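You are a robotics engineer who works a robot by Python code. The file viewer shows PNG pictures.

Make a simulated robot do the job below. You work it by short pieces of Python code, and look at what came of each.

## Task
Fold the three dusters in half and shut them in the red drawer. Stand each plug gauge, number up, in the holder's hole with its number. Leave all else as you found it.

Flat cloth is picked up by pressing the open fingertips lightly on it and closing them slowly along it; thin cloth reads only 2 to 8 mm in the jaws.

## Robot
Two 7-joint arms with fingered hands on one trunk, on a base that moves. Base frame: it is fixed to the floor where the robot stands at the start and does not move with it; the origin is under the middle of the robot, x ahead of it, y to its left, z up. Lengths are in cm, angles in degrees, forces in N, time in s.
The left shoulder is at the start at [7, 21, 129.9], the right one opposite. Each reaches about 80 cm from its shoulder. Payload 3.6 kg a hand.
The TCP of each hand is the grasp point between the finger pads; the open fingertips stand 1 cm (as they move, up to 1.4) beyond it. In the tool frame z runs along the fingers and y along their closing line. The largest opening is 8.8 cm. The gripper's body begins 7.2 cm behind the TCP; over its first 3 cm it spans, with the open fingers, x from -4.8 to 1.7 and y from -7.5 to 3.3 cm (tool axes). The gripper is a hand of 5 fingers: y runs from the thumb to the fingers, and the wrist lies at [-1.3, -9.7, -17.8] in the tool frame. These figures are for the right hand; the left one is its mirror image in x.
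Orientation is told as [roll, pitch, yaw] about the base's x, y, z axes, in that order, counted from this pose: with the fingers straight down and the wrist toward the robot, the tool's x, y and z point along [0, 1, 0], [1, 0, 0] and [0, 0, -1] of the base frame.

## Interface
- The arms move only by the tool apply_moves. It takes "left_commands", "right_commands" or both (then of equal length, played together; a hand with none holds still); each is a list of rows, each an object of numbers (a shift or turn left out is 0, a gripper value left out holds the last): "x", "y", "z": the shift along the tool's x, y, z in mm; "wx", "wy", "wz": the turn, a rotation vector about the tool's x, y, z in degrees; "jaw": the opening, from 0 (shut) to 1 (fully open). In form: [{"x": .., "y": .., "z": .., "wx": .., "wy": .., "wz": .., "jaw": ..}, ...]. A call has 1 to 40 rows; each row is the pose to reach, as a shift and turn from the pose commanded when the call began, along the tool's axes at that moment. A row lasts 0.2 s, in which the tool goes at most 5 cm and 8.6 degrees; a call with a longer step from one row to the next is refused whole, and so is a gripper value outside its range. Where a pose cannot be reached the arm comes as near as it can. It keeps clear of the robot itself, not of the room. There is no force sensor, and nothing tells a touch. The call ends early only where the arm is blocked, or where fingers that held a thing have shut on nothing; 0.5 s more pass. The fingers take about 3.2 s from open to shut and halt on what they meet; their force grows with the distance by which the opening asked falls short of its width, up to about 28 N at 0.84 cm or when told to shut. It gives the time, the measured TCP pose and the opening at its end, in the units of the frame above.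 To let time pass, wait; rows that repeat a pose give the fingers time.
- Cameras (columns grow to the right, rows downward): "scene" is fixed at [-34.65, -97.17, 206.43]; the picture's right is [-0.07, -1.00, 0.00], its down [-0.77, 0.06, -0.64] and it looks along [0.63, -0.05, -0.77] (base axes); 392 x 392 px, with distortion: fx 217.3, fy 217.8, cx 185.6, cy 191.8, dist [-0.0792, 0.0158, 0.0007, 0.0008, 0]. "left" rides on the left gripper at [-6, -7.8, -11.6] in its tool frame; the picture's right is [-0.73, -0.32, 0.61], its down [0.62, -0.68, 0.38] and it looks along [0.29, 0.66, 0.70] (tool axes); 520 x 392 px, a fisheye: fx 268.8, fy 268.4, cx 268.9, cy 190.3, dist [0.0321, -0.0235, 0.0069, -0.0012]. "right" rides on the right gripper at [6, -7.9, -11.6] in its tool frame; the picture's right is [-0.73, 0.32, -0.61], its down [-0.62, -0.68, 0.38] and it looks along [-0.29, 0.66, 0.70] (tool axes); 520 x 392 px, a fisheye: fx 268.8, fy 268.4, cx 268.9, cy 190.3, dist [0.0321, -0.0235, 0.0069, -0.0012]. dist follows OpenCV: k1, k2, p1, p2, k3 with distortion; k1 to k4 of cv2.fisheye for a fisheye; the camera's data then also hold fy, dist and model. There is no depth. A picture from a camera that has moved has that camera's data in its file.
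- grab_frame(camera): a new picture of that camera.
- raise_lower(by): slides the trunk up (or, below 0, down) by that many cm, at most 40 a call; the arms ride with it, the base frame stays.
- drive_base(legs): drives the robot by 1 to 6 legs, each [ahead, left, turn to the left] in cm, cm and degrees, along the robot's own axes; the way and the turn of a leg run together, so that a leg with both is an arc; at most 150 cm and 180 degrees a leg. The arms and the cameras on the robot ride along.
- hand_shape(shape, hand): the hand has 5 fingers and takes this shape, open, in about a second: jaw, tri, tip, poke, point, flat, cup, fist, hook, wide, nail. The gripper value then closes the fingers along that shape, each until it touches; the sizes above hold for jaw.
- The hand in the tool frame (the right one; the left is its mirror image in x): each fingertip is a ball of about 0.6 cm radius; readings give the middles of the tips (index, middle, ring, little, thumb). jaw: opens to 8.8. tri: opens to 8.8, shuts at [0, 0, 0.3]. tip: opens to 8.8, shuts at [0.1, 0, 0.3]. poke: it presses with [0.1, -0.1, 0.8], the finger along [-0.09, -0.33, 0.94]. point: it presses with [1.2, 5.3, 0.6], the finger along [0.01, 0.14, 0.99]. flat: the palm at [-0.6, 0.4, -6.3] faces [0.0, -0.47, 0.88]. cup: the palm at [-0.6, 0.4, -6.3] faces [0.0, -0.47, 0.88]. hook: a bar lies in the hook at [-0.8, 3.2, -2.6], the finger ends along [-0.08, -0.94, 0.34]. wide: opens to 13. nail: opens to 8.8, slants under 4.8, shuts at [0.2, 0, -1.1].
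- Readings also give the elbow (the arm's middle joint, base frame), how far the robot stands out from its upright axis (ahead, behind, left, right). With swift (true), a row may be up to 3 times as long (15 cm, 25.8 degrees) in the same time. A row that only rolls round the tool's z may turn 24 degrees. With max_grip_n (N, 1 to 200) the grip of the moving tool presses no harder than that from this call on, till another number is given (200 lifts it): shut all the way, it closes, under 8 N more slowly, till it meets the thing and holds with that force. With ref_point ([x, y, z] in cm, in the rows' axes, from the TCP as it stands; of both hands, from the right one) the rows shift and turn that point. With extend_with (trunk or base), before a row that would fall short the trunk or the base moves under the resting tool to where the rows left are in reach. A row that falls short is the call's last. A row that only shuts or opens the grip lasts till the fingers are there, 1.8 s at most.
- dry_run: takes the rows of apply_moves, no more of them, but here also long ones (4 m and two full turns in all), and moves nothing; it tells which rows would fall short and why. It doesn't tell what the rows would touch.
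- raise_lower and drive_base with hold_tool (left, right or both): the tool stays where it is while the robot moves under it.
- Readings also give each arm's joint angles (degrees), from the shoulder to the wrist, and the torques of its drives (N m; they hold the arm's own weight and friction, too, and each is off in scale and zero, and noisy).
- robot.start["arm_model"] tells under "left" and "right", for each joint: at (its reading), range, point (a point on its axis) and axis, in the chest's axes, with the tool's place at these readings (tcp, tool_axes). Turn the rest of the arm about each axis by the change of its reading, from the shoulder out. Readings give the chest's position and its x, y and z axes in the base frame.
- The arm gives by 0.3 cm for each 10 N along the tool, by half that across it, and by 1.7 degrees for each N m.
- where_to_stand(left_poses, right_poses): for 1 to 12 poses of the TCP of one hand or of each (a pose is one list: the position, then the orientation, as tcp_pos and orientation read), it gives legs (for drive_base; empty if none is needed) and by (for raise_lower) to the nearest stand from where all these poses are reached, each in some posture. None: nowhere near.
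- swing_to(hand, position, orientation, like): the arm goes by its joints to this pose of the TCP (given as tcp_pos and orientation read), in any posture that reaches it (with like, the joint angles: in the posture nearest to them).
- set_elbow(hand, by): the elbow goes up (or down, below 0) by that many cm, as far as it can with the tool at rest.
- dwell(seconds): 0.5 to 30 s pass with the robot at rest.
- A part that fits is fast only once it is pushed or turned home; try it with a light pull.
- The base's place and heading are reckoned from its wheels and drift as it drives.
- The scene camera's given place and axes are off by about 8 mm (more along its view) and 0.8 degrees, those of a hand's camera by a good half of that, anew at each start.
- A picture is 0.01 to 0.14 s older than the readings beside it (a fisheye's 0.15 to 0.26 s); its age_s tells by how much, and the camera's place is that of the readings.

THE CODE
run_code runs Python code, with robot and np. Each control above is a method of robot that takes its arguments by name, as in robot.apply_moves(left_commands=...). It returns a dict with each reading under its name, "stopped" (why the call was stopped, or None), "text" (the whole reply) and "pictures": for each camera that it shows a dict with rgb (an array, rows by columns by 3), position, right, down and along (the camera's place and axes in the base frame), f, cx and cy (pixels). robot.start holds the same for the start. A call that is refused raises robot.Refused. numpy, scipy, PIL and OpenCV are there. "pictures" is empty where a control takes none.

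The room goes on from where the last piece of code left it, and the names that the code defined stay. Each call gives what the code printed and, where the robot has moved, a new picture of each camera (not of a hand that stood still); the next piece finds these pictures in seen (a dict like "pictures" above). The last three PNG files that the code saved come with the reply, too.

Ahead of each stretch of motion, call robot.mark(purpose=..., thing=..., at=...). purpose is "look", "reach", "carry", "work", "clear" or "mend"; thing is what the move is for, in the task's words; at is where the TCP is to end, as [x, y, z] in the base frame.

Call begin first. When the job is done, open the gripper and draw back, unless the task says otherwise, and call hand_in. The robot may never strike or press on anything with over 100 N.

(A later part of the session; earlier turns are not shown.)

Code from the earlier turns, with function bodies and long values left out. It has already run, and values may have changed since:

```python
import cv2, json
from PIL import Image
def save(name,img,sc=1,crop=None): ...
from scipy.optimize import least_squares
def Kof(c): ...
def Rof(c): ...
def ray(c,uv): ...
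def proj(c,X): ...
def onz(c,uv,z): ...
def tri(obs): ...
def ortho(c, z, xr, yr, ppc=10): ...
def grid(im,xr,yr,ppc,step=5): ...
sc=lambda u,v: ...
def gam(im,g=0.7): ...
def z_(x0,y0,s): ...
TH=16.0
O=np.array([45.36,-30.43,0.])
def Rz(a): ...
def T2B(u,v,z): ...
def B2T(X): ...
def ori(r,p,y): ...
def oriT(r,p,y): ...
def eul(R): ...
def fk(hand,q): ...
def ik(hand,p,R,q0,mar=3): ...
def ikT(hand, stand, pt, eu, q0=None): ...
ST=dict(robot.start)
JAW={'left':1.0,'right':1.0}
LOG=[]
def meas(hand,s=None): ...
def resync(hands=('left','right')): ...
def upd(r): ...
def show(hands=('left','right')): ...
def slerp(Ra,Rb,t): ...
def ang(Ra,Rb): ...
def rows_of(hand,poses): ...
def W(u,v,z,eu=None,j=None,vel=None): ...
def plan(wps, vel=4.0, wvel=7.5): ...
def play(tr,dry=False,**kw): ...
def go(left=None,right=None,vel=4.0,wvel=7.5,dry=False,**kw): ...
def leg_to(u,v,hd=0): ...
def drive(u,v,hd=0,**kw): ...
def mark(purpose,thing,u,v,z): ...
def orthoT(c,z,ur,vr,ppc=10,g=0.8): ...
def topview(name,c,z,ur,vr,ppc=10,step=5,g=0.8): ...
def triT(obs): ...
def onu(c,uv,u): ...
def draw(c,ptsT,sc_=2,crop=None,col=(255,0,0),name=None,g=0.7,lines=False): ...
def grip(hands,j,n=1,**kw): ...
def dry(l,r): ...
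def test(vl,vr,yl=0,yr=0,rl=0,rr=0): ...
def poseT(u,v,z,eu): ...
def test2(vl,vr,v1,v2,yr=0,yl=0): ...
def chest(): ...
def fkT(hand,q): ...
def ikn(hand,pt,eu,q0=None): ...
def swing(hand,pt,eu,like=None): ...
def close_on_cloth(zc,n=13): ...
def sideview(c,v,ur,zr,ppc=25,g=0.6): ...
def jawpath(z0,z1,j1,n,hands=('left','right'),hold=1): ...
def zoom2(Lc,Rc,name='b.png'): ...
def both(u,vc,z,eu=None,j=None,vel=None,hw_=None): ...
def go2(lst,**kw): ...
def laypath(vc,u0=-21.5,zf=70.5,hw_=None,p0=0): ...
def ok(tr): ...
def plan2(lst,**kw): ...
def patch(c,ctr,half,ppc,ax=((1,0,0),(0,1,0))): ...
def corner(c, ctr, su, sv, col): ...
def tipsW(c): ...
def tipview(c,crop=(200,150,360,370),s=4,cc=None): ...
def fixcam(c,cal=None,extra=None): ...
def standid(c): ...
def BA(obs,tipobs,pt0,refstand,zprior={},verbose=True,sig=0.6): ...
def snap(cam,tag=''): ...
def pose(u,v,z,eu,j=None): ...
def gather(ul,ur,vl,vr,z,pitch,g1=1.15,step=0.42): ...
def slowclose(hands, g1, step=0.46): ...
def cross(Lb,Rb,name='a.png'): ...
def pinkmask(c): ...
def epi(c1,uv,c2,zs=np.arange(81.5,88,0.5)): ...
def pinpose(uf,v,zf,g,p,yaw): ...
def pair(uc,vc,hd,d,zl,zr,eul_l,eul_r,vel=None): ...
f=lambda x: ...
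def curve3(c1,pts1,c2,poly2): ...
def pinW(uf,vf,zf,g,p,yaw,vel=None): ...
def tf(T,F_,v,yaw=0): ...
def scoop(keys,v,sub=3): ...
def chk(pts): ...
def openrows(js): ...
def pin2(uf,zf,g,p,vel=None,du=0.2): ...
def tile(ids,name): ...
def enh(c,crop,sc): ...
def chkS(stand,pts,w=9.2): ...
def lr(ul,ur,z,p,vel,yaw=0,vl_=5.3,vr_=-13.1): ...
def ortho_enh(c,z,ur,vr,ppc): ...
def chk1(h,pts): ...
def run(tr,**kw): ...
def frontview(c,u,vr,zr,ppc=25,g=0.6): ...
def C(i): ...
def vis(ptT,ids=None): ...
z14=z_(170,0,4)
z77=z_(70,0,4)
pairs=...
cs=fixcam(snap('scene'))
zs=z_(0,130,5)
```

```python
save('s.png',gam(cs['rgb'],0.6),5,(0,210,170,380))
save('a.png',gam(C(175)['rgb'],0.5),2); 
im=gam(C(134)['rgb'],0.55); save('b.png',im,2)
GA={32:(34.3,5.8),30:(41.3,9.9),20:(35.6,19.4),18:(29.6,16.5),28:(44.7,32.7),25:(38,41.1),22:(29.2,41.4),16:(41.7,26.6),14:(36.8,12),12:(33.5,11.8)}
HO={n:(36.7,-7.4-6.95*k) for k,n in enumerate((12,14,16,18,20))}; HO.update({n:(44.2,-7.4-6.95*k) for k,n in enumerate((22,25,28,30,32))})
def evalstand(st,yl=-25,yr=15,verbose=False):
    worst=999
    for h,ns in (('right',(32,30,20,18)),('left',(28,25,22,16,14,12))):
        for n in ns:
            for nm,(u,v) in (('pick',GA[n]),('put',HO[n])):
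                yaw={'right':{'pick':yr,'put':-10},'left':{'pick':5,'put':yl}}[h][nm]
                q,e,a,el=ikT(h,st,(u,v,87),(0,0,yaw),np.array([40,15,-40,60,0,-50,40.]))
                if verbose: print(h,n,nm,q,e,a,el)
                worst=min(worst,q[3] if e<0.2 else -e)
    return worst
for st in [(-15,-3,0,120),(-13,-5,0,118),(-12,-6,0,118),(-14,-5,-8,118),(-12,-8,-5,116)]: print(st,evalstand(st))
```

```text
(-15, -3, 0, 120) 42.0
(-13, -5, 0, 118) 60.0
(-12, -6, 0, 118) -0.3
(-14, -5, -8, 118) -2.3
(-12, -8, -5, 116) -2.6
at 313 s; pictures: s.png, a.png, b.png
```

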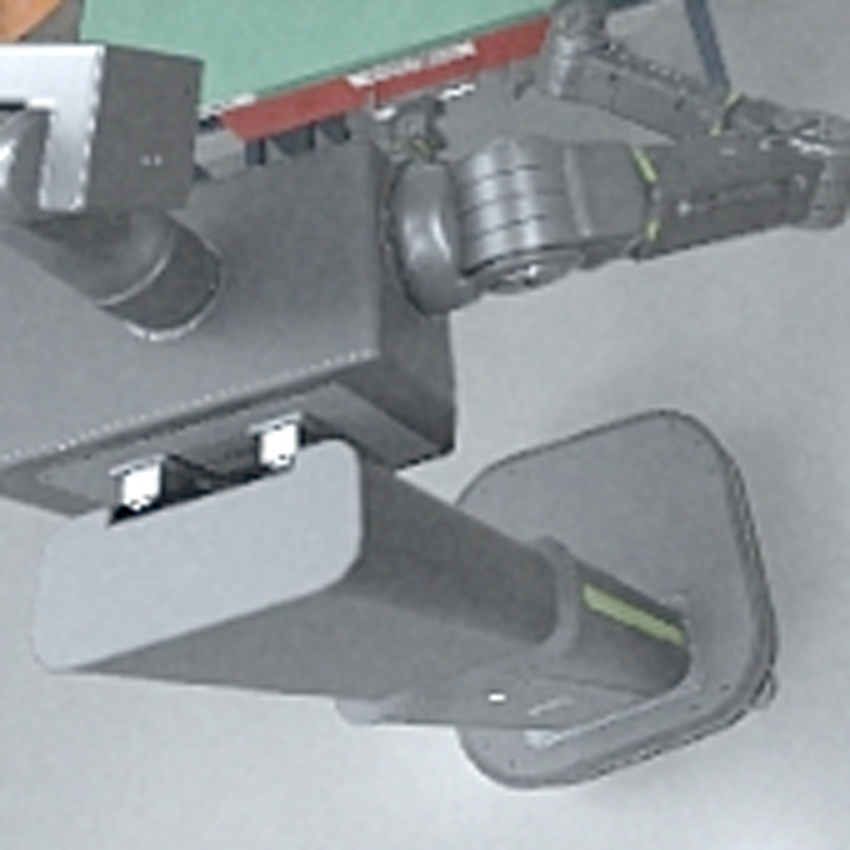

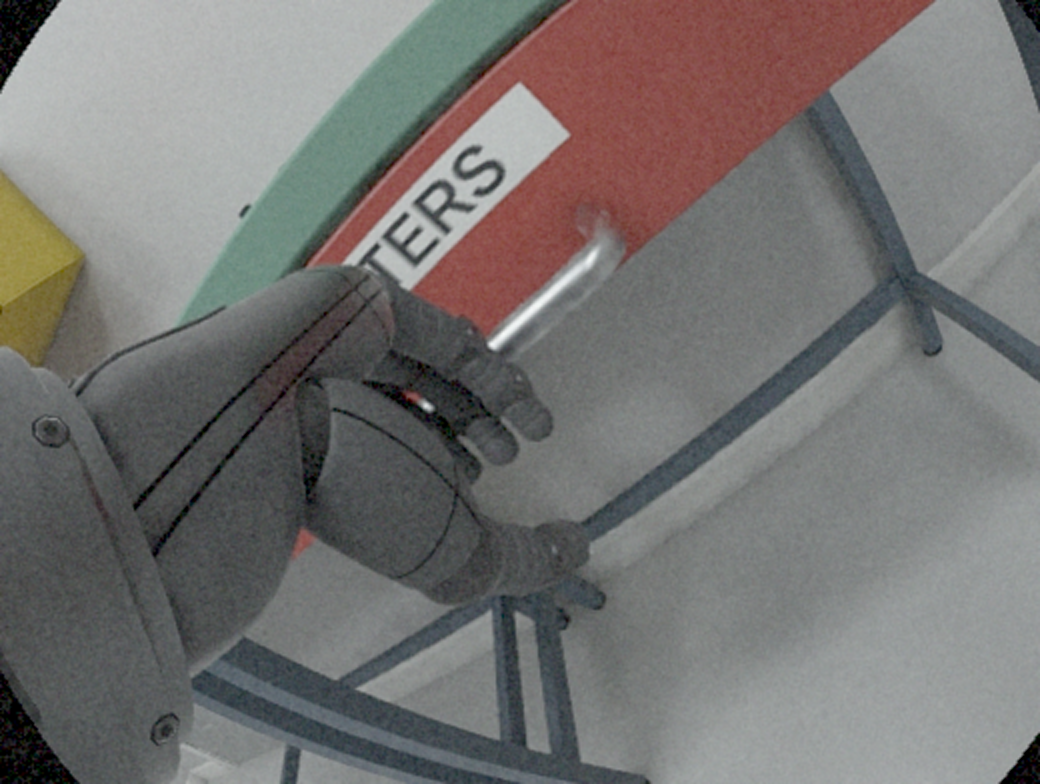

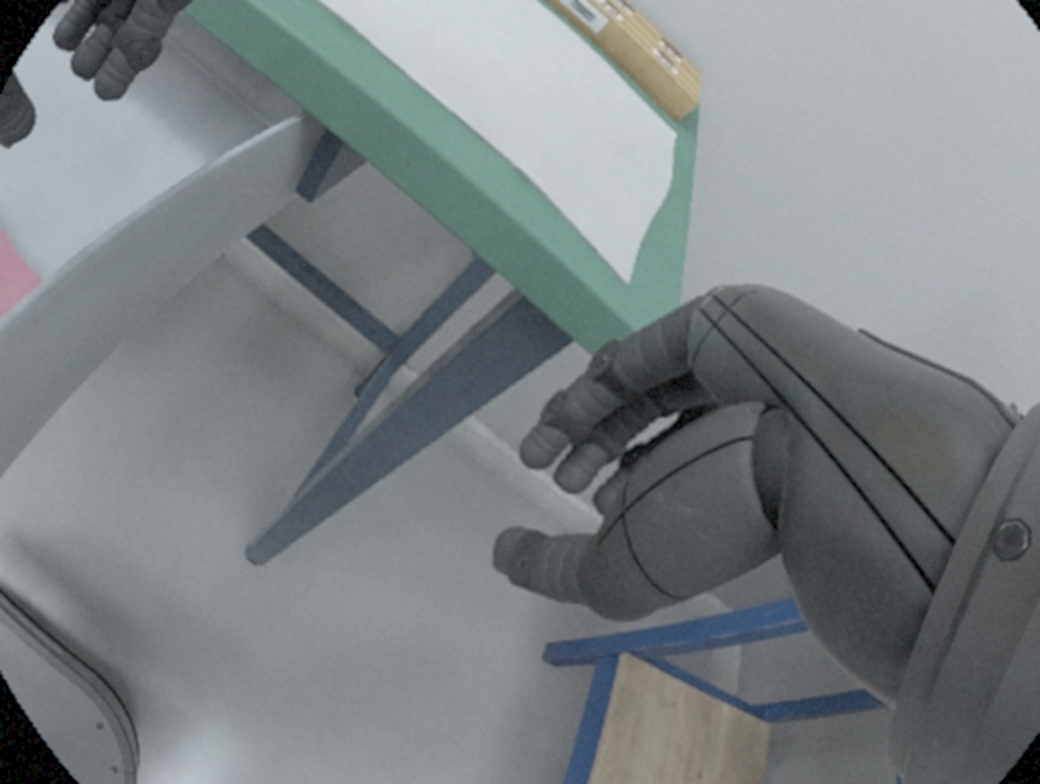

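```python
zz=z_(0,0,2)
print('feet',B2T(onz(C(134),[zz(255,560),zz(360,392)],0)))
print('floor line',B2T(onz(C(134),[zz(232,268),zz(330,342),zz(500,475),zz(560,520)],0)))
for z in (8,10): print('skirt top',z,B2T(onz(C(134),[zz(240,240),zz(470,420),zz(590,510)],z)))
print('175 foot',B2T(onz(C(175),[zz(933,352),zz(600,605)],0)))
print('175 floor',B2T(onz(C(175),[zz(700,520),zz(850,400),zz(1000,250)],0)))
print('175 skirt',B2T(onz(C(175),[zz(965,240),zz(1035,170)],10)))
zs=z_(0,210,5)
for z in (15,20,25): print(z,'base',B2T(onz(cs,[zs(560,432),zs(745,560),zs(620,755),zs(688,610),zs(680,690)],z)).round(1)[:,:2].tolist())
print('chest',B2T(onz(cs,[zs(370,140),zs(378,350)],138)), B2T(onz(cs,[zs(455,452)],110)))
evalstand((-14,-4,0,119),verbose=True)
```

```text
feet [[  4.57 -40.12   0.  ]
 [ 44.84 -38.13   0.  ]]
floor line [[ 47.52  -0.68   0.  ]
 [ 49.67 -26.75   0.  ]
 [ 50.51 -73.92   0.  ]
 [ 50.63 -92.82   0.  ]]
skirt top 8 [[ 48.19   0.09   8.  ]
 [ 51.09 -59.21   8.  ]
 [ 52.21 -94.62   8.  ]]
skirt top 10 [[ 46.67  -0.71  10.  ]
 [ 49.49 -58.61  10.  ]
 [ 50.59 -93.19  10.  ]]
175 foot [[ 44.9  -37.8    0.  ]
 [ 42.99  41.45   0.  ]]
175 floor [[ 47.6   15.75   0.  ]
 [ 49.13 -20.22   0.  ]
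 [ 51.73 -64.96   0.  ]]
175 skirt [[ 50.52 -55.92  10.  ]
 [ 50.37 -79.85  10.  ]]
15 base [[-35.3, 1.3], [-63.7, -23.4], [-82.7, 0.1], [-67.6, -13.4], [-77.5, -10.0]]
20 base [[-36.9, 0.2], [-64.5, -23.9], [-83.1, -1.0], [-68.4, -14.2], [-78.0, -10.8]]
25 base [[-38.4, -1.0], [-65.4, -24.4], [-83.4, -2.1], [-69.1, -14.9], [-78.5, -11.6]]
chest [[-50.66 -16.41 138.  ]
 [-66.03 -16.28 138.  ]] [[-64.42 -11.54 110.  ]]
right 32 pick [ 66.   9. -90.  96.  31. -78.  76.] 0.0 0.0 [ 21. -27. 107.]
right 32 put [ 30.  41. -26.  94.  29. -73.  34.] 0.0 0.0 [  7. -44. 100.]
right 30 pick [ 47.  -9. -56.  71.   9. -77.  43.] 0.0 0.0 [ 16. -18. 100.]
right 30 put [ 33.  35. -33.  97.  23. -78.  41.] 0.0 0.0 [  9. -41.  99.]
right 20 pick [ 55. -20. -74.  61.  16. -76.  61.] 0.0 0.0 [ 16. -12. 104.]
right 20 put [ 16.  51. -23. 112.  30. -74.  43.] 0.0 0.0 [  1. -48. 101.]
right 18 pick [  73.  -11. -100.   82.   37.  -78.   88.] 0.0 0.0 [ 21. -16. 110.]
right 18 put [ 30.  51. -43. 115.  26. -78.  58.] 0.0 0.0 [  5. -47. 102.]
left 28 pick [ 31.  47. -25.  88.  39. -66.  22.] 0.0 0.0 [  6.  39. 101.]
left 28 put [ 53. -17. -54.  52.  16. -65.  31.] 0.0 0.0 [ 17.   6. 103.]
left 25 pick [ 14.  63. -15.  94.  53. -56.  18.] 0.0 0.0 [ -1.  44. 105.]
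left 25 put [ 47.  -5. -50.  70.  17. -71.  26.] 0.0 0.0 [ 16.  12. 100.]
left 22 pick [-11.  42.  23. 111.  44. -73.   2.] 0.0 0.0 [-9. 38. 97.]
left 22 put [ 44.   5. -48.  81.  22. -73.  23.] 0.0 0.0 [16. 18. 98.]
left 16 pick [ 27.  45. -27. 101.  32. -71.  33.] 0.0 0.0 [  5.  38. 100.]
left 16 put [ 43. -12. -57.  76.   9. -78.  37.] 0.0 0.0 [14.  9. 98.]
left 14 pick [ 53.  46. -73. 114.  28. -78.  73.] 0.0 0.0 [ 12.  38. 106.]
left 14 put [ 48.   5. -65.  90.  20. -78.  44.] 0.0 0.0 [17. 17. 99.]
left 12 pick [ 61.  50. -85. 121.  28. -78.  82.] 0.0 0.0 [ 12.  39. 109.]
left 12 put [ 45.  16. -62. 100.  24. -78.  41.] 0.0 0.0 [15. 23. 98.]
at 313 s; pictures: none, as the robot has not moved
```

```python
def evalstand(st,verbose=False):
    w4=999;w6=0;bad=0;el_=0
    for h,ns in (('right',(32,30,20,18)),('left',(28,25,22,16,14,12))):
        sg=1 if h=='left' else -1
        for n in ns:
            for nm,(u,v) in (('pick',GA[n]),('put',HO[n])):
                yaw=0.6*np.degrees(np.arctan2(v-(st[1]+sg*30),u-st[0]-7))
                for z in (87,93):
                    q,e,a,el=ikT(h,st,(u,v,z),(0,0,yaw),np.array([35,25,-45,70,15,-55,40.]))
                    if verbose: print(h,n,nm,z,round(yaw),q,e,a,el)
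                    w4=min(w4,q[3]); w6=min(w6,q[5]); bad+=e>0.2; el_=min(el_,q[2])
    return w4,w6,bad,el_
for st in [(-15,-3,0,124),(-12,-3,0,124),(-12,-3,0,127),(-10,-3,0,127),(-10,-3,0,130),(-8,-3,0,130),(-12,-4,0,130)]: print(st,evalstand(st))
evalstand((-10,-3,0,130),True)
```

```text
(-15, -3, 0, 124) (np.float64(33.0), np.float64(-78.0), np.int64(0), np.float64(-78.0))
(-12, -3, 0, 124) (np.float64(49.0), np.float64(-78.0), np.int64(0), np.float64(-86.0))
(-12, -3, 0, 127) (np.float64(42.0), np.float64(-78.0), np.int64(0), np.float64(-79.0))
(-10, -3, 0, 127) (np.float64(51.0), np.float64(-78.0), np.int64(0), np.float64(-85.0))
(-10, -3, 0, 130) (np.float64(43.0), np.float64(-78.0), np.int64(0), np.float64(-70.0))
(-8, -3, 0, 130) (np.float64(52.0), np.float64(-78.0), np.int64(0), np.float64(-81.0))
(-12, -4, 0, 130) (np.float64(37.0), np.float64(-76.0), np.int64(0), np.float64(-69.0))
right 32 pick 87 28 [ 28.   8. -64.  92.   6. -68.  39.] 0.0 0.0 [ 12. -26. 103.]
right 32 pick 93 28 [ 32.   9. -63. 101.  10. -78.  40.] 0.0 0.0 [ 14. -26. 105.]
right 32 put 87 -2 [ 23.  49. -40.  88.  32. -49.  35.] 0.0 0.0 [  8. -46. 111.]
right 32 put 93 -2 [ 25.  53. -37.  97.  36. -57.  35.] 0.0 0.0 [  8. -47. 113.]
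right 30 pick 87 26 [ 37.  -4. -61.  69.   9. -60.  36.] 0.0 0.0 [ 16. -19. 106.]
right 30 pick 93 26 [ 40.  -2. -60.  79.  13. -70.  36.] 0.0 0.0 [ 18. -20. 108.]
right 30 put 87 3 [ 25.  43. -43.  92.  27. -53.  36.] 0.0 0.0 [  9. -43. 109.]
right 30 put 93 3 [ 28.  46. -40. 100.  32. -62.  36.] 0.0 0.0 [  9. -45. 111.]
right 20 pick 87 32 [ 35. -17. -66.  61.   4. -60.  38.] 0.0 0.0 [ 14. -13. 107.]
right 20 pick 93 32 [ 39. -15. -66.  71.   8. -70.  38.] 0.0 0.0 [ 16. -13. 108.]
right 20 put 87 -2 [ 11.  60. -39. 105.  25. -47.  49.] 0.0 0.0 [  2. -49. 114.]
right 20 put 93 -2 [ 15.  66. -39. 113.  32. -53.  50.] 0.0 0.0 [  3. -51. 117.]
right 18 pick 87 34 [ 28.  -7. -70.  81.   1. -68.  41.] 0.0 0.0 [ 12. -17. 104.]
right 18 pick 93 34 [ 32.  -7. -70.  90.   5. -78.  41.] 0.0 0.0 [ 14. -17. 105.]
right 18 put 87 4 [ 14.  52. -42. 108.  21. -53.  46.] 0.0 0.0 [  4. -47. 111.]
right 18 put 93 4 [ 17.  57. -40. 117.  28. -61.  46.] 0.0 0.0 [  4. -49. 113.]
left 28 pick 87 4 [ 24.  50. -39.  85.  35. -47.  33.] 0.0 0.0 [  7.  41. 112.]
left 28 pick 93 4 [ 25.  55. -36.  94.  39. -55.  34.] 0.0 0.0 [  7.  42. 114.]
left 28 put 87 -27 [ 44. -18. -59.  43.   9. -51.  33.] 0.0 0.0 [ 18.   6. 111.]
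left 28 put 93 -27 [ 46. -15. -59.  57.  12. -62.  33.] 0.0 0.0 [ 19.   8. 111.]
left 25 pick 87 11 [ 10.  65. -34.  91.  37. -39.  44.] 0.0 0.0 [  2.  45. 116.]
left 25 pick 93 11 [  4.  68. -22. 100.  42. -47.  40.] 0.0 0.0 [  0.  46. 118.]
left 25 put 87 -25 [ 39.  -5. -59.  63.  11. -58.  34.] 0.0 0.0 [ 17.  13. 107.]
left 25 put 93 -25 [ 43.  -3. -58.  73.  14. -68.  35.] 0.0 0.0 [ 19.  14. 109.]
left 22 pick 87 14 [-26.  53.   6. 107.  30. -46.  34.] 0.0 0.0 [ -9.  43. 112.]
left 22 pick 93 14 [-24.  42.  21. 115.  35. -63.  20.] 0.0 0.0 [-10.  40. 109.]
left 22 put 87 -22 [ 36.   7. -57.  76.  13. -61.  35.] 0.0 0.0 [ 16.  19. 106.]
left 22 put 93 -22 [ 40.   8. -56.  85.  16. -70.  35.] 0.0 0.0 [ 18.  20. 107.]
left 16 pick 87 0 [ 20.  50. -41.  96.  28. -51.  40.] 0.0 0.0 [  6.  40. 111.]
left 16 pick 93 0 [ 23.  54. -38. 105.  33. -59.  40.] 0.0 0.0 [  6.  42. 113.]
left 16 put 87 -30 [ 34. -10. -65.  68.   5. -62.  38.] 0.0 0.0 [ 15.  10. 106.]
left 16 put 93 -30 [ 38.  -9. -64.  78.   9. -72.  38.] 0.0 0.0 [ 16.  11. 107.]
left 14 pick 87 -12 [ 19.  39. -49. 108.  16. -61.  42.] 0.0 0.0 [  7.  36. 107.]
left 14 pick 93 -12 [ 23.  42. -47. 117.  21. -70.  42.] 0.0 0.0 [  8.  37. 108.]
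left 14 put 87 -28 [ 31.   2. -63.  83.   6. -66.  39.] 0.0 0.0 [ 14.  17. 104.]
left 14 put 93 -28 [ 35.   3. -62.  91.  10. -76.  39.] 0.0 0.0 [ 16.  17. 106.]
left 12 pick 87 -14 [ 15.  42. -49. 114.  13. -62.  45.] 0.0 0.0 [  5.  37. 107.]
left 12 pick 93 -14 [ 19.  45. -47. 123.  19. -71.  45.] 0.0 0.0 [  6.  38. 109.]
left 12 put 87 -25 [ 28.  13. -61.  93.   8. -67.  39.] 0.0 0.0 [ 13.  22. 104.]
left 12 put 93 -25 [ 32.  13. -59. 102.  12. -77.  39.] 0.0 0.0 [ 14.  23. 105.]
at 313 s; pictures: none, as the robot has not moved
```

```python
mark('clear','red drawer',-25,33,97)
L=[W(-9.5,-0.3,70.6,(0,-20,0),vel=1.6),W(-14,4,76,(0,-19,0)),W(-20,18,88,(0,-17,0)),W(-25,33,97,(0,-15,0))]
Rr=[W(-14.5,-24.5,92.7,(0,-12,0)),W(-16,-23,93.3,(0,-12.5,0)),W(-20.5,-18.5,95,(0,-14,0)),W(-25,-14,97,(0,-15,0))]
run(plan({'left':L,'right':Rr},vel=4.5))
show()
```

```text
14 every row is in reach
left T [-25.48  32.92  97.07] eul [  0.2 -15.3  -0. ] err [-0.48 -0.08  0.07] gap 2.78 q [19.4, 99.5, -72.8, 135.0, -25.4, -39.8, 112.9] tq [4.2, 8.04, 4.4, 1.76, -0.21, -0.32, -0.05]
right T [-24.97 -13.95  96.99] eul [ -0.2 -14.9  -0. ] err [ 0.03  0.05 -0.01] gap 2.18 q [-7.7, 29.3, -41.7, 141.3, -23.3, -80.7, 48.9] tq [2.15, 2.3, 1.92, 4.53, -0.39, 0.51, 0.03]
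base T [-61.06  -2.93] 0.0 chest z 130.04 t 316.8
at 317 s; pictures: scene, right, left
```

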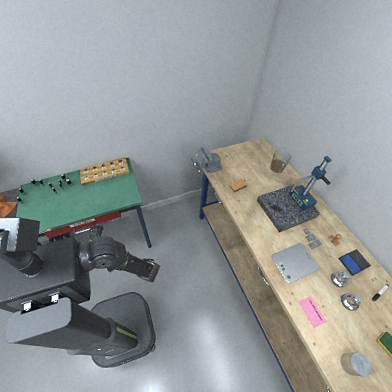

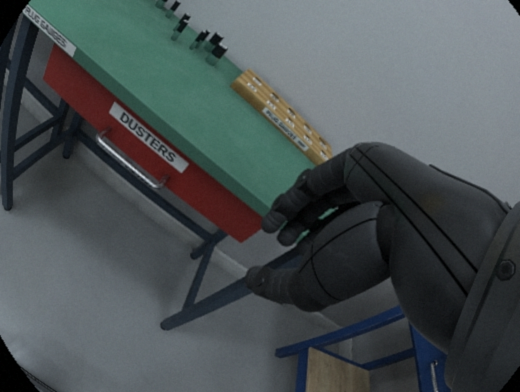

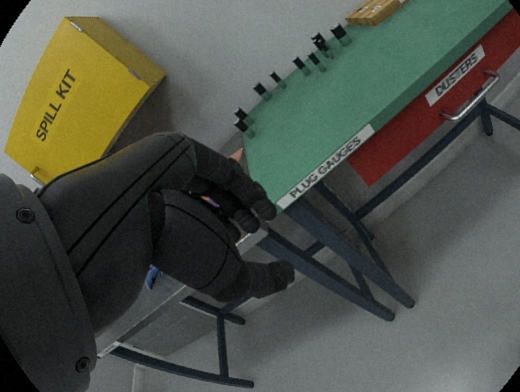

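```python
mark('reach','plug gauges',25.5,-14,97)
drive(-10.5,-3,0)
show()
cl=snap('left','gauge stand'); cr=snap('right','gauge stand')
upd(robot.hand_shape(shape='tri',hand='right')); JAW['right']=1.0
print(ST['right_fingertips'],ST['right_finger_gap'])
save('l.png',gam(cl['rgb'],0.7),2); save('r.png',gam(cr['rgb'],0.7),2)
```

```text
left T [26.3  31.88 97.05] eul [  0.1 -15.3  -0.9] err [0. 0. 0.] gap 2.78 q [19.4, 99.4, -72.7, 135.0, -25.3, -39.8, 112.9] tq [3.83, 8.41, 4.04, 1.57, -0.26, -0.26, 0.0]
right T [ 26.09 -14.99  96.96] eul [ -0.2 -14.9  -0.9] err [0. 0. 0.] gap 2.18 q [-7.7, 29.4, -41.7, 141.3, -23.3, -80.7, 48.9] tq [2.5, 1.97, 1.61, 4.93, -0.47, 0.43, 0.01]
base T [-10.07  -3.29] -1.0 chest z 130.04 t 320.5
[[0.75, 4.96, 0.12], [-0.71, 4.88, 0.35], [-2.05, -0.63, -4.17], [-3.05, -0.75, -4.72], [0.04, -4.85, 0.15]] 8.19
at 321 s; pictures: scene, right, left, l.png, r.png
```

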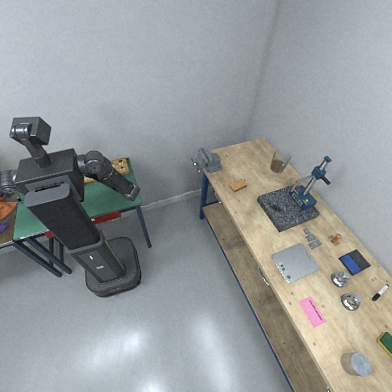

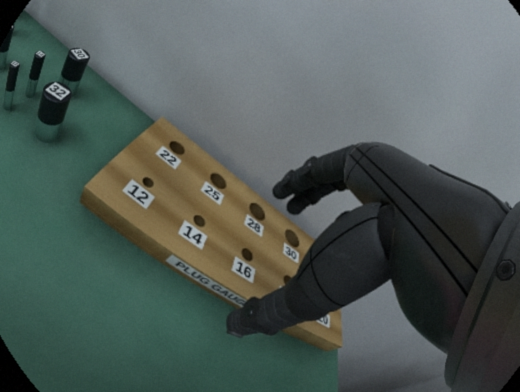

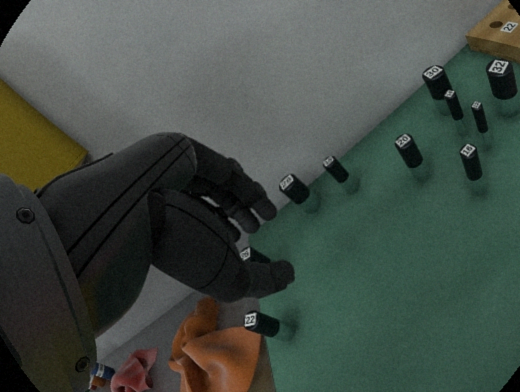

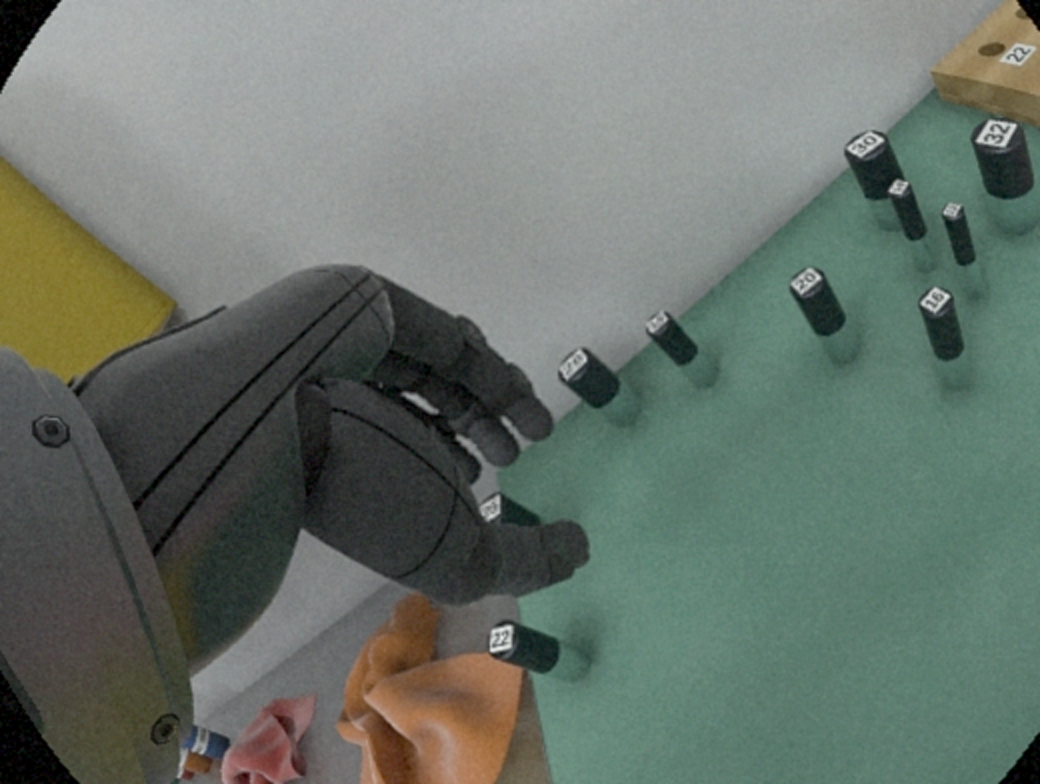

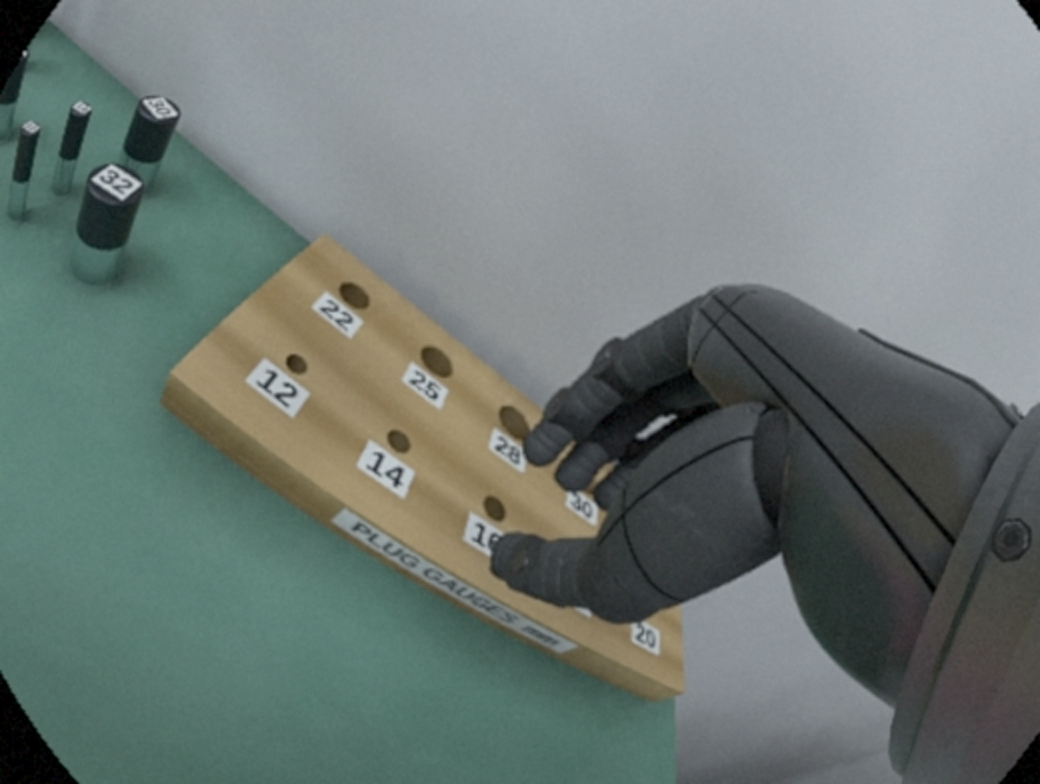

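```python
cr2=snap('right','tri')
save('a.png',gam(cr2['rgb'],0.6),8,(0,35,110,150)); save('b.png',gam(cl['rgb'],0.6),5,(230,50,520,230))
Image.fromarray(topview(None,cr2,85,(29,51),(-42,0),30,2,0.8)).save('c.png')
```

```text
at 321 s; pictures: a.png, b.png, c.png
```

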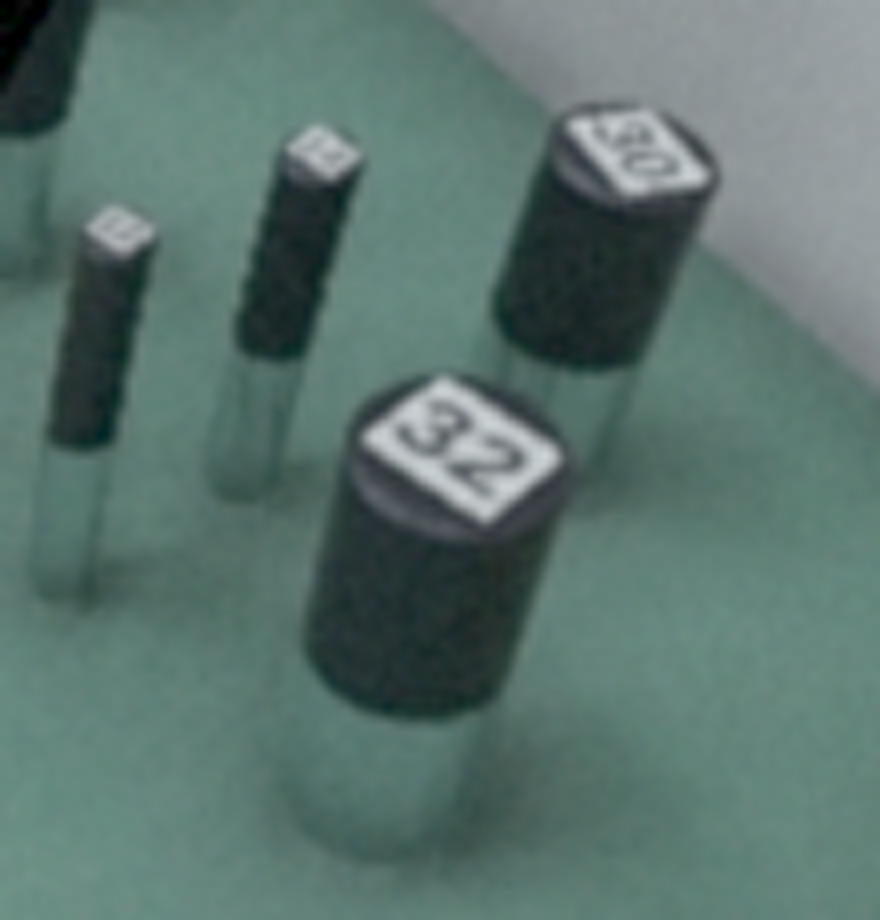

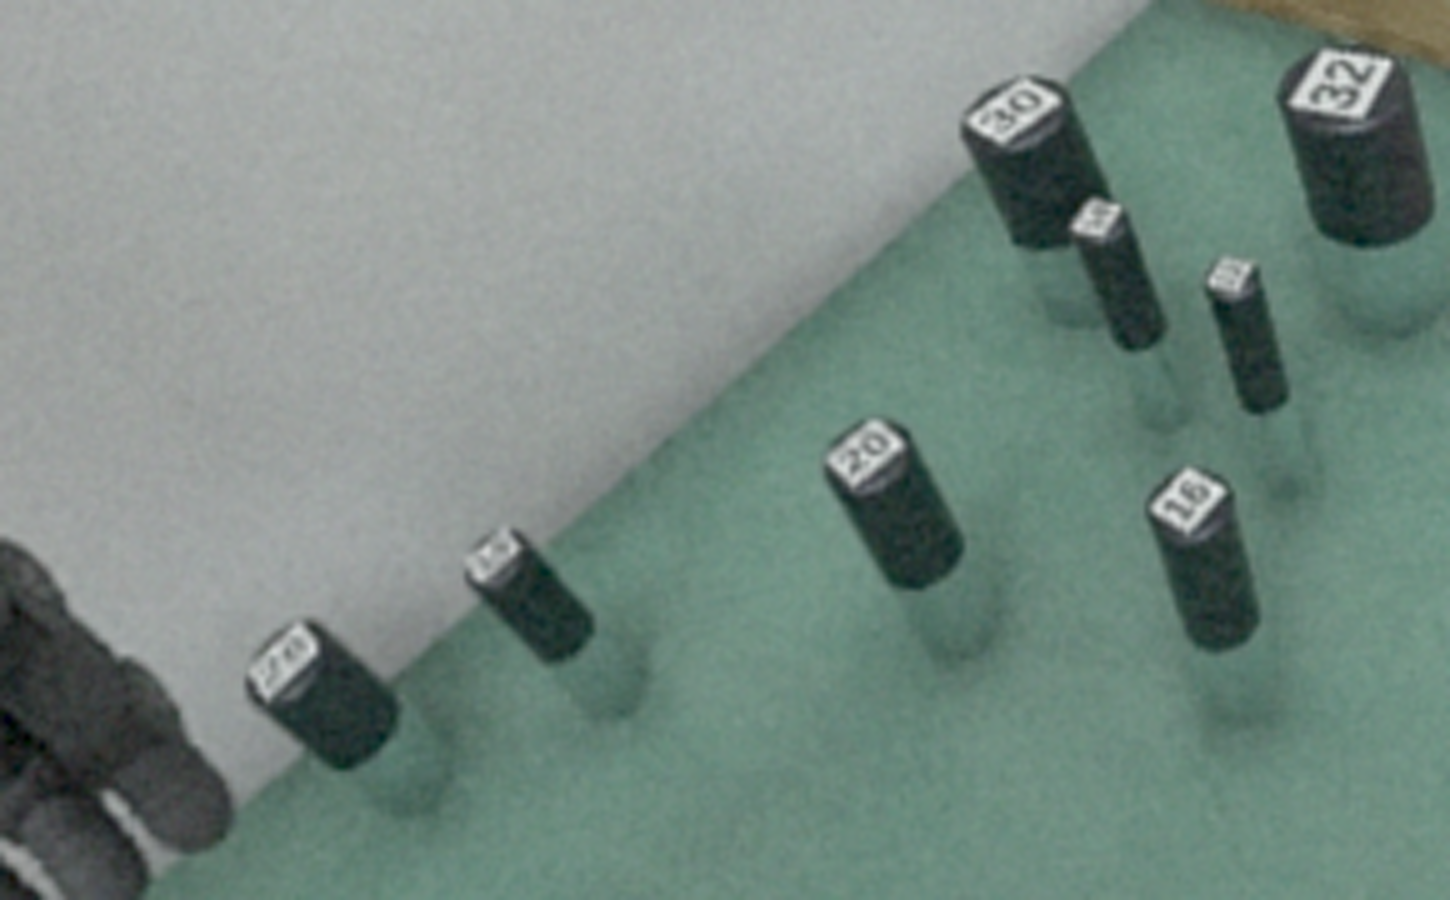

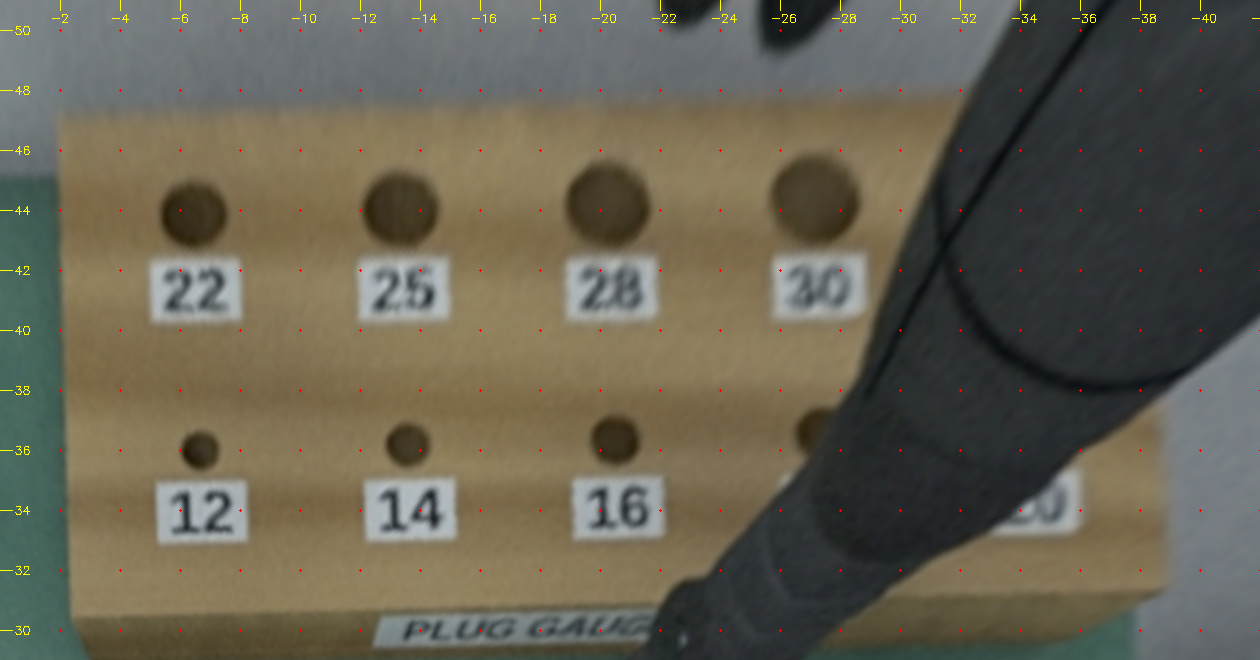

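```python
from scipy.ndimage import map_coordinates, gaussian_filter, gaussian_filter1d
RT=Rz(TH)
def TB(P): return np.asarray(P,float)@RT.T+O
def projT(c,P): return proj(c,TB(np.atleast_2d(P)))
def camT(c): return (c['position']-O)@RT
def gray(c):
    if 'g' not in c: c['g']=gaussian_filter(c['rgb'].astype(float)@np.array([.3,.45,.25]),0.45)
    return c['g']
def axis_of(tx,ty): a=np.array([tx,ty,1.0]); return a/np.linalg.norm(a)
def cyl_sil(c,P,a,R,s0,s1,near=True,far=False,ns=9,na=11,top_s=None):
    # P point on axis, a up; black part from s0 (low) to s1 (high) along a. returns points, outward offsets, kinds
    d=camT(c)-P; d=d-(d@a)*a; D=np.linalg.norm(d); e1=d/D; e2=np.cross(a,e1); al=np.arccos(R/D)
    pts=[];out=[];kd=[]
    for sg in (1,-1):
        n=np.cos(al)*e1+sg*np.sin(al)*e2
        for s in np.linspace(s0+0.2,s1-0.3,ns): pts.append(P+s*a+R*n); out.append(n); kd.append(0 if sg>0 else 1)
    if near:
        for t in np.linspace(-al*0.8,al*0.8,na):
            n=np.cos(t)*e1+np.sin(t)*e2; pts.append(P+s0*a+R*n); out.append(-np.sin(t)*e1+np.cos(t)*e2); kd.append(2)
    if far:
        for t in np.linspace(np.pi-1.15,np.pi+1.15,na):
            n=np.cos(t)*e1+np.sin(t)*e2; pts.append(P+(s1-0.05)*a+(R-0.05)*n); out.append(-np.sin(t)*e1+np.cos(t)*e2); kd.append(3)
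    pts=np.array(pts); out=np.array(out); kd=np.array(kd)
    q=projT(c,pts); tang=np.where((kd<2)[:,None],a[None],out); t2=projT(c,pts+0.02*tang)-q; t2/=np.linalg.norm(t2,axis=1)[:,None]
    nr=np.c_[t2[:,1],-t2[:,0]]; mid=projT(c,P+a*np.clip((pts-P)@a,s0+0.3,s1-0.3)[:,None]); nr*=np.sign(((q-mid)*nr).sum(1))[:,None]
    return q,nr,kd
def find_edges(c,q,nr,w=3.0,sign=1,G=None):
    G=gray(c) if G is None else G; t=np.arange(-w-1.5,w+1.51,0.1); tg=np.c_[-nr[:,1],nr[:,0]]; pr=0
    for o in (-0.7,0,0.7):
        X=q[:,None]+t[None,:,None]*nr[:,None]+o*tg[:,None]; pr=pr+map_coordinates(G,[X[...,1],X[...,0]],order=3,prefilter=False,mode='nearest')/3
    g=gaussian_filter1d(pr,5,axis=1,order=1)*10; g=np.abs(g) if sign==0 else g*sign; g[:,:15]=-1e3; g[:,-15:]=-1e3
    k=g.argmax(1); s=g.max(1); good=(k>15)&(k<len(t)-16)
    return q+t[k][:,None]*nr,np.where(good,s,0)
def fit_gauge(cams,p0,R,free=('u','v'),iters=(4,2.5,1.8),smin=2.5,masks=None,far=True,verbose=False,prior=None,drop=()):
    # p: u,v at z=zb (lower end of the black part), L black length, tilt tx,ty, dR
    p=dict(tx=0,ty=0,L=LB,dR=0.0,zb=ZB); p.update(p0)
    def sil(c,p): return cyl_sil(c,np.array([p['u'],p['v'],p['zb']]),axis_of(p['tx'],p['ty']),R+p['dR'],0,p['L'],far=far)
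    for w in iters:
        E=[]
        for i,c in enumerate(cams):
            q,nr,kd=sil(c,p); e,s=find_edges(c,q,nr,w); m=(s>smin)&~np.isin(kd,drop)
            if masks is not None and masks[i] is not None: m&=~masks[i][np.clip(e[:,1].round().astype(int),0,391),np.clip(e[:,0].round().astype(int),0,519)]
            E.append((e,m,np.minimum(s/6,1)))
        def f(x):
            pp=dict(p); pp.update(zip(free,x)); r=[]
            for c,(e,m,wt) in zip(cams,E):
                q,nr,kd=sil(c,pp); r.append((((e-q)*nr).sum(1)*wt)[m])
            if prior: r.append([(pp[k]-mu)/sd*0.2 for k,(mu,sd) in prior.items()])
            return np.concatenate(r)
        o=least_squares(f,[p[k] for k in free],loss='cauchy',f_scale=0.3); p.update(zip(free,o.x))
    p['rms']=float(np.median(np.abs(o.fun))*1.48); p['n']=len(o.fun); p['E']=E; p['R']=R
    p['sil']=[sil(c,p) for c in cams]
    return p
def pp_(p): return ' '.join(f'{k}={p[k]:.3f}' for k in ('u','v','zb','L','dR','tx','ty','rms') if k in p)+f" n={p['n']}"
def fit_hole(cams,u,v,R,z,free=('u','v','R'),iters=(3,2,1.5),smin=3,arc=None,masks=None):
    p=dict(u=u,v=v,R=R,z=z); th=np.radians(np.arange(0,360,10) if arc is None else arc)
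    def sil(c,p):
        n=np.c_[np.cos(th),np.sin(th),0*th]; P=np.array([p['u'],p['v'],p['z']])+p['R']*n; q=projT(c,P)
        t2=projT(c,P+0.02*np.c_[-n[:,1],n[:,0],0*th])-q; t2/=np.linalg.norm(t2,axis=1)[:,None]; nr=np.c_[t2[:,1],-t2[:,0]]
        nr*=np.sign(((q-projT(c,[p['u'],p['v'],p['z']]))*nr).sum(1))[:,None]; return q,nr
    for w in iters:
        E=[]
        for i,c in enumerate(cams):
            q,nr=sil(c,p); e,s=find_edges(c,q,nr,w,G=red(c)); m=s>smin
            if masks is not None and masks[i] is not None: m&=~masks[i][np.clip(e[:,1].round().astype(int),0,391),np.clip(e[:,0].round().astype(int),0,519)]
            E.append((e,m,s))
        def f(x):
            pp=dict(p); pp.update(zip(free,x)); return np.concatenate([(((e-sil(c,pp)[0])*sil(c,pp)[1]).sum(1))[m] for c,(e,m,s) in zip(cams,E)])
        o=least_squares(f,[p[k] for k in free],loss='cauchy',f_scale=0.2); p.update(zip(free,o.x))
    p['rms']=float(np.median(np.abs(o.fun))*1.48); p['n']=len(o.fun); p['E']=E; p['sil']=[sil(c,p) for c in cams]; return p
def red(c):
    if 'rb' not in c: c['rb']=gaussian_filter(c['rgb'].astype(float)@np.array([.65,.45,-.1]),0.45)
    return c['rb']
def overlay(c,ps,k=0,half=32,sc=8,g=0.6,cen=None,extra=()):
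    q=np.vstack([p['sil'][k][0] for p in ps]); cen=(q.max(0)+q.min(0))/2 if cen is None else cen
    x0=int(np.clip(cen[0]-half,0,520-2*half)); y0=int(np.clip(cen[1]-half,0,392-2*half))
    im=cv2.resize(gam(c['rgb'],g)[y0:y0+2*half,x0:x0+2*half],None,fx=sc,fy=sc,interpolation=cv2.INTER_CUBIC)
    f=lambda a:tuple(int(round(t)) for t in (np.array(a)-[x0,y0]+.5)*sc-.5)
    for p in ps:
        for a in p['sil'][k][0]: cv2.circle(im,f(a),1,(255,255,0),-1)
        e,m,_=p['E'][k]
        for a in e[m]: cv2.circle(im,f(a),1,(255,0,0),-1)
    for pts,col in extra:
        for a in pts: cv2.circle(im,f(a),1,col,-1)
    return im
LB=3.4; ZB=84.7
zb_=z_(230,50,5); za=z_(0,35,8)
tops={32:(zb_(1340,83),za(460,450)),30:(zb_(1013,110),za(637,152)),14:(zb_(1097,218),za(322,152)),12:(zb_(1232,275),za(120,230))}
for n,(a,b) in tops.items():
    X,e=triT([(cl,a),(cr2,b)]); print(n,X,e)
    p=fit_gauge([cl,cr2],dict(u=X[0],v=X[1],zb=X[2]-LB),n/20,free=('u','v','zb','L','dR')); print('   ',pp_(p)); tops[n]=p
Image.fromarray(np.vstack([np.hstack([overlay(c,[tops[n]],k,32,6) for n in tops]) for k,c in enumerate((cl,cr2))])).save('a.png')
```

```text
32 [34.36  6.48 87.92] [ 0.3  0.3  0.3 -0.3]
    u=34.344 v=6.456 zb=84.733 L=3.280 dR=-0.045 tx=0.000 ty=0.000 rms=0.183 n=77
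30 [41.41 10.7  87.94] [ 0.1  0.1  0.1 -0.1]
    u=41.389 v=10.722 zb=84.738 L=3.329 dR=-0.055 tx=0.000 ty=0.000 rms=0.163 n=77
14 [36.5  12.75 87.97] [ 0.1  0.2  0.2 -0.2]
    u=36.502 v=12.758 zb=84.764 L=2.689 dR=-0.050 tx=0.000 ty=0.000 rms=0.172 n=74
12 [32.76 12.58 87.96] [ 0.  0.  0. -0.]
    u=32.764 v=12.605 zb=84.770 L=2.833 dR=-0.042 tx=0.000 ty=0.000 rms=0.156 n=64
at 321 s; pictures: a.png
```

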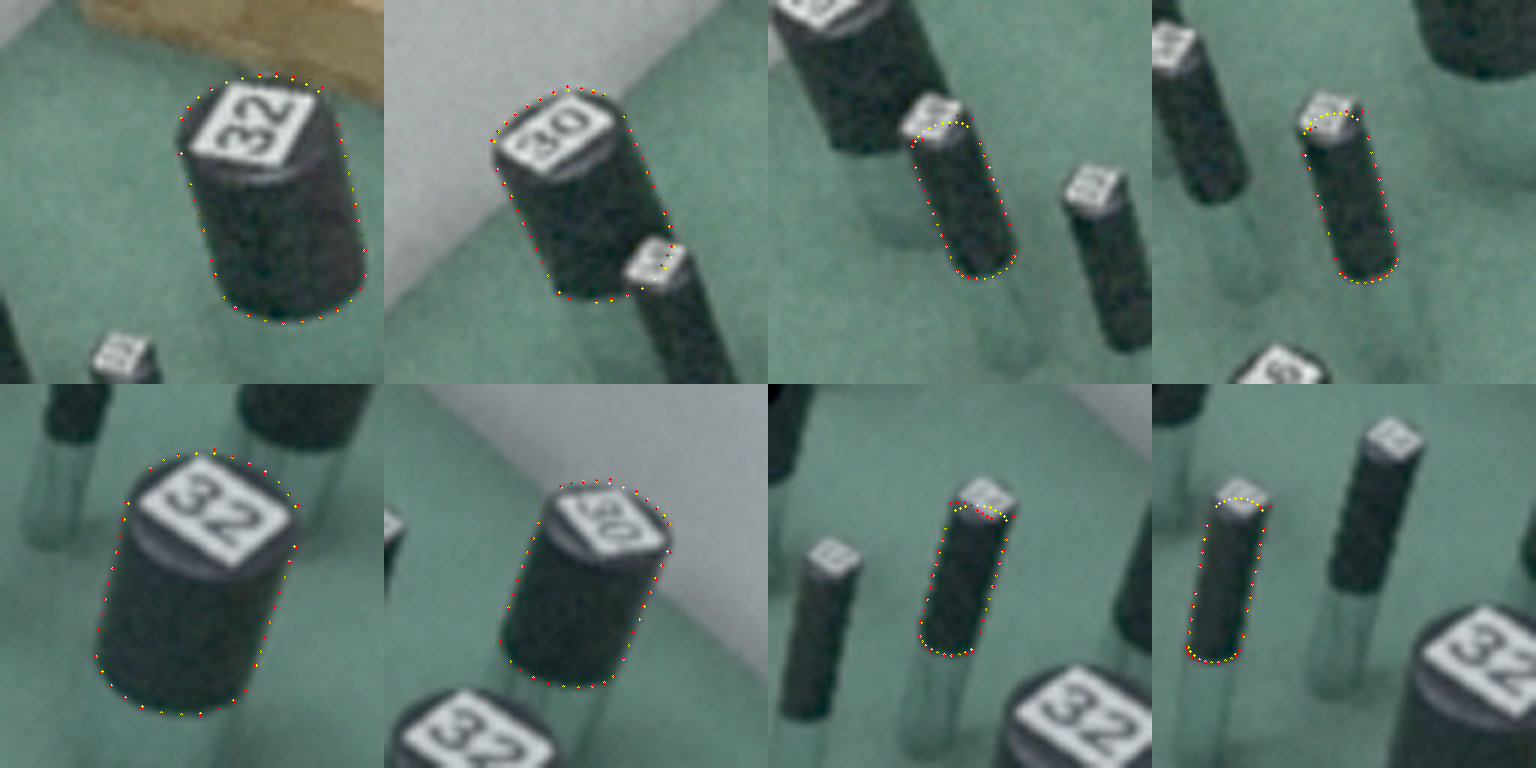

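```python
LB=3.2; ZB=84.75
G={n:tops[n] for n in tops}
for n,a in {20:zb_(866,453),16:zb_(1190,502),18:zb_(493,556),28:zb_(283,660),22:(250.5,319.5)}.items():
    X=B2T(onz(cl,[a],87.95))[0]
    p=fit_gauge([cl],dict(u=X[0],v=X[1],dR=-.045),n/20,free=('u','v','dR'),far=False); print(n,X,pp_(p)); G[n]=p
print(B2T(onz(cl,[(245,254)],87.95)))
Image.fromarray(np.hstack([overlay(cl,[G[n]],0,25,6) for n in (20,16,18,28,22)])).save('a.png')
HO={12:(36,-6.6),14:(36.2,-13.6),16:(36.35,-20.5),22:(43.9,-6.45),25:(44.05,-13.35),28:(44.2,-20.2),30:(44.4,-27.1)}
p=fit_hole([cr2,cl],*HO[22],1.1,85,free=('u','v','R','z')); print({k:round(p[k],3) for k in ('u','v','R','z','rms','n')}); ZH=p['z']
H={}
for n in HO:
    p=fit_hole([cr2],*HO[n],n/20,ZH); H[n]=p; print(n,{k:round(p[k],3) for k in ('u','v','R','z','rms','n')},round(p['R']-n/20,3))
Image.fromarray(np.hstack([overlay(cr2,[H[n]],0,14,8) for n in HO])).save('b.png')
```

```text
20 [35.92 20.17 87.95] u=35.972 v=20.159 zb=84.750 L=3.200 dR=-0.032 tx=0.000 ty=0.000 rms=0.006 n=29
16 [29.66 17.18 87.95] u=29.709 v=17.183 zb=84.750 L=3.200 dR=-0.039 tx=0.000 ty=0.000 rms=0.146 n=29
18 [41.51 27.45 87.95] u=41.555 v=27.462 zb=84.750 L=3.200 dR=-0.043 tx=0.000 ty=0.000 rms=0.136 n=29
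28 [43.99 33.32 87.95] u=43.992 v=33.325 zb=84.750 L=3.200 dR=-0.060 tx=0.000 ty=0.000 rms=0.141 n=29
22 [28.98 42.06 87.95] u=29.051 v=42.092 zb=84.750 L=3.200 dR=-0.047 tx=0.000 ty=0.000 rms=0.138 n=29
[[37.66 41.63 87.95]]
{'u': np.float64(44.205), 'v': np.float64(-6.418), 'R': np.float64(1.125), 'z': np.float64(84.723), 'rms': 0.13, 'n': 72}
12 {'u': np.float64(36.255), 'v': np.float64(-6.647), 'R': np.float64(0.633), 'z': np.float64(84.723), 'rms': 0.016, 'n': 36} 0.033
14 {'u': np.float64(36.435), 'v': np.float64(-13.654), 'R': np.float64(0.73), 'z': np.float64(84.723), 'rms': 0.034, 'n': 36} 0.03
16 {'u': np.float64(36.592), 'v': np.float64(-20.652), 'R': np.float64(0.824), 'z': np.float64(84.723), 'rms': 0.011, 'n': 36} 0.024
22 {'u': np.float64(44.202), 'v': np.float64(-6.418), 'R': np.float64(1.123), 'z': np.float64(84.723), 'rms': 0.106, 'n': 36} 0.023
25 {'u': np.float64(44.378), 'v': np.float64(-13.41), 'R': np.float64(1.271), 'z': np.float64(84.723), 'rms': 0.107, 'n': 36} 0.021
28 {'u': np.float64(44.543), 'v': np.float64(-20.402), 'R': np.float64(1.426), 'z': np.float64(84.723), 'rms': 0.124, 'n': 35} 0.026
30 {'u': np.float64(44.724), 'v': np.float64(-27.4), 'R': np.float64(1.5), 'z': np.float64(84.723), 'rms': 0.13, 'n': 34} -0.0
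at 321 s; pictures: a.png, b.png
```

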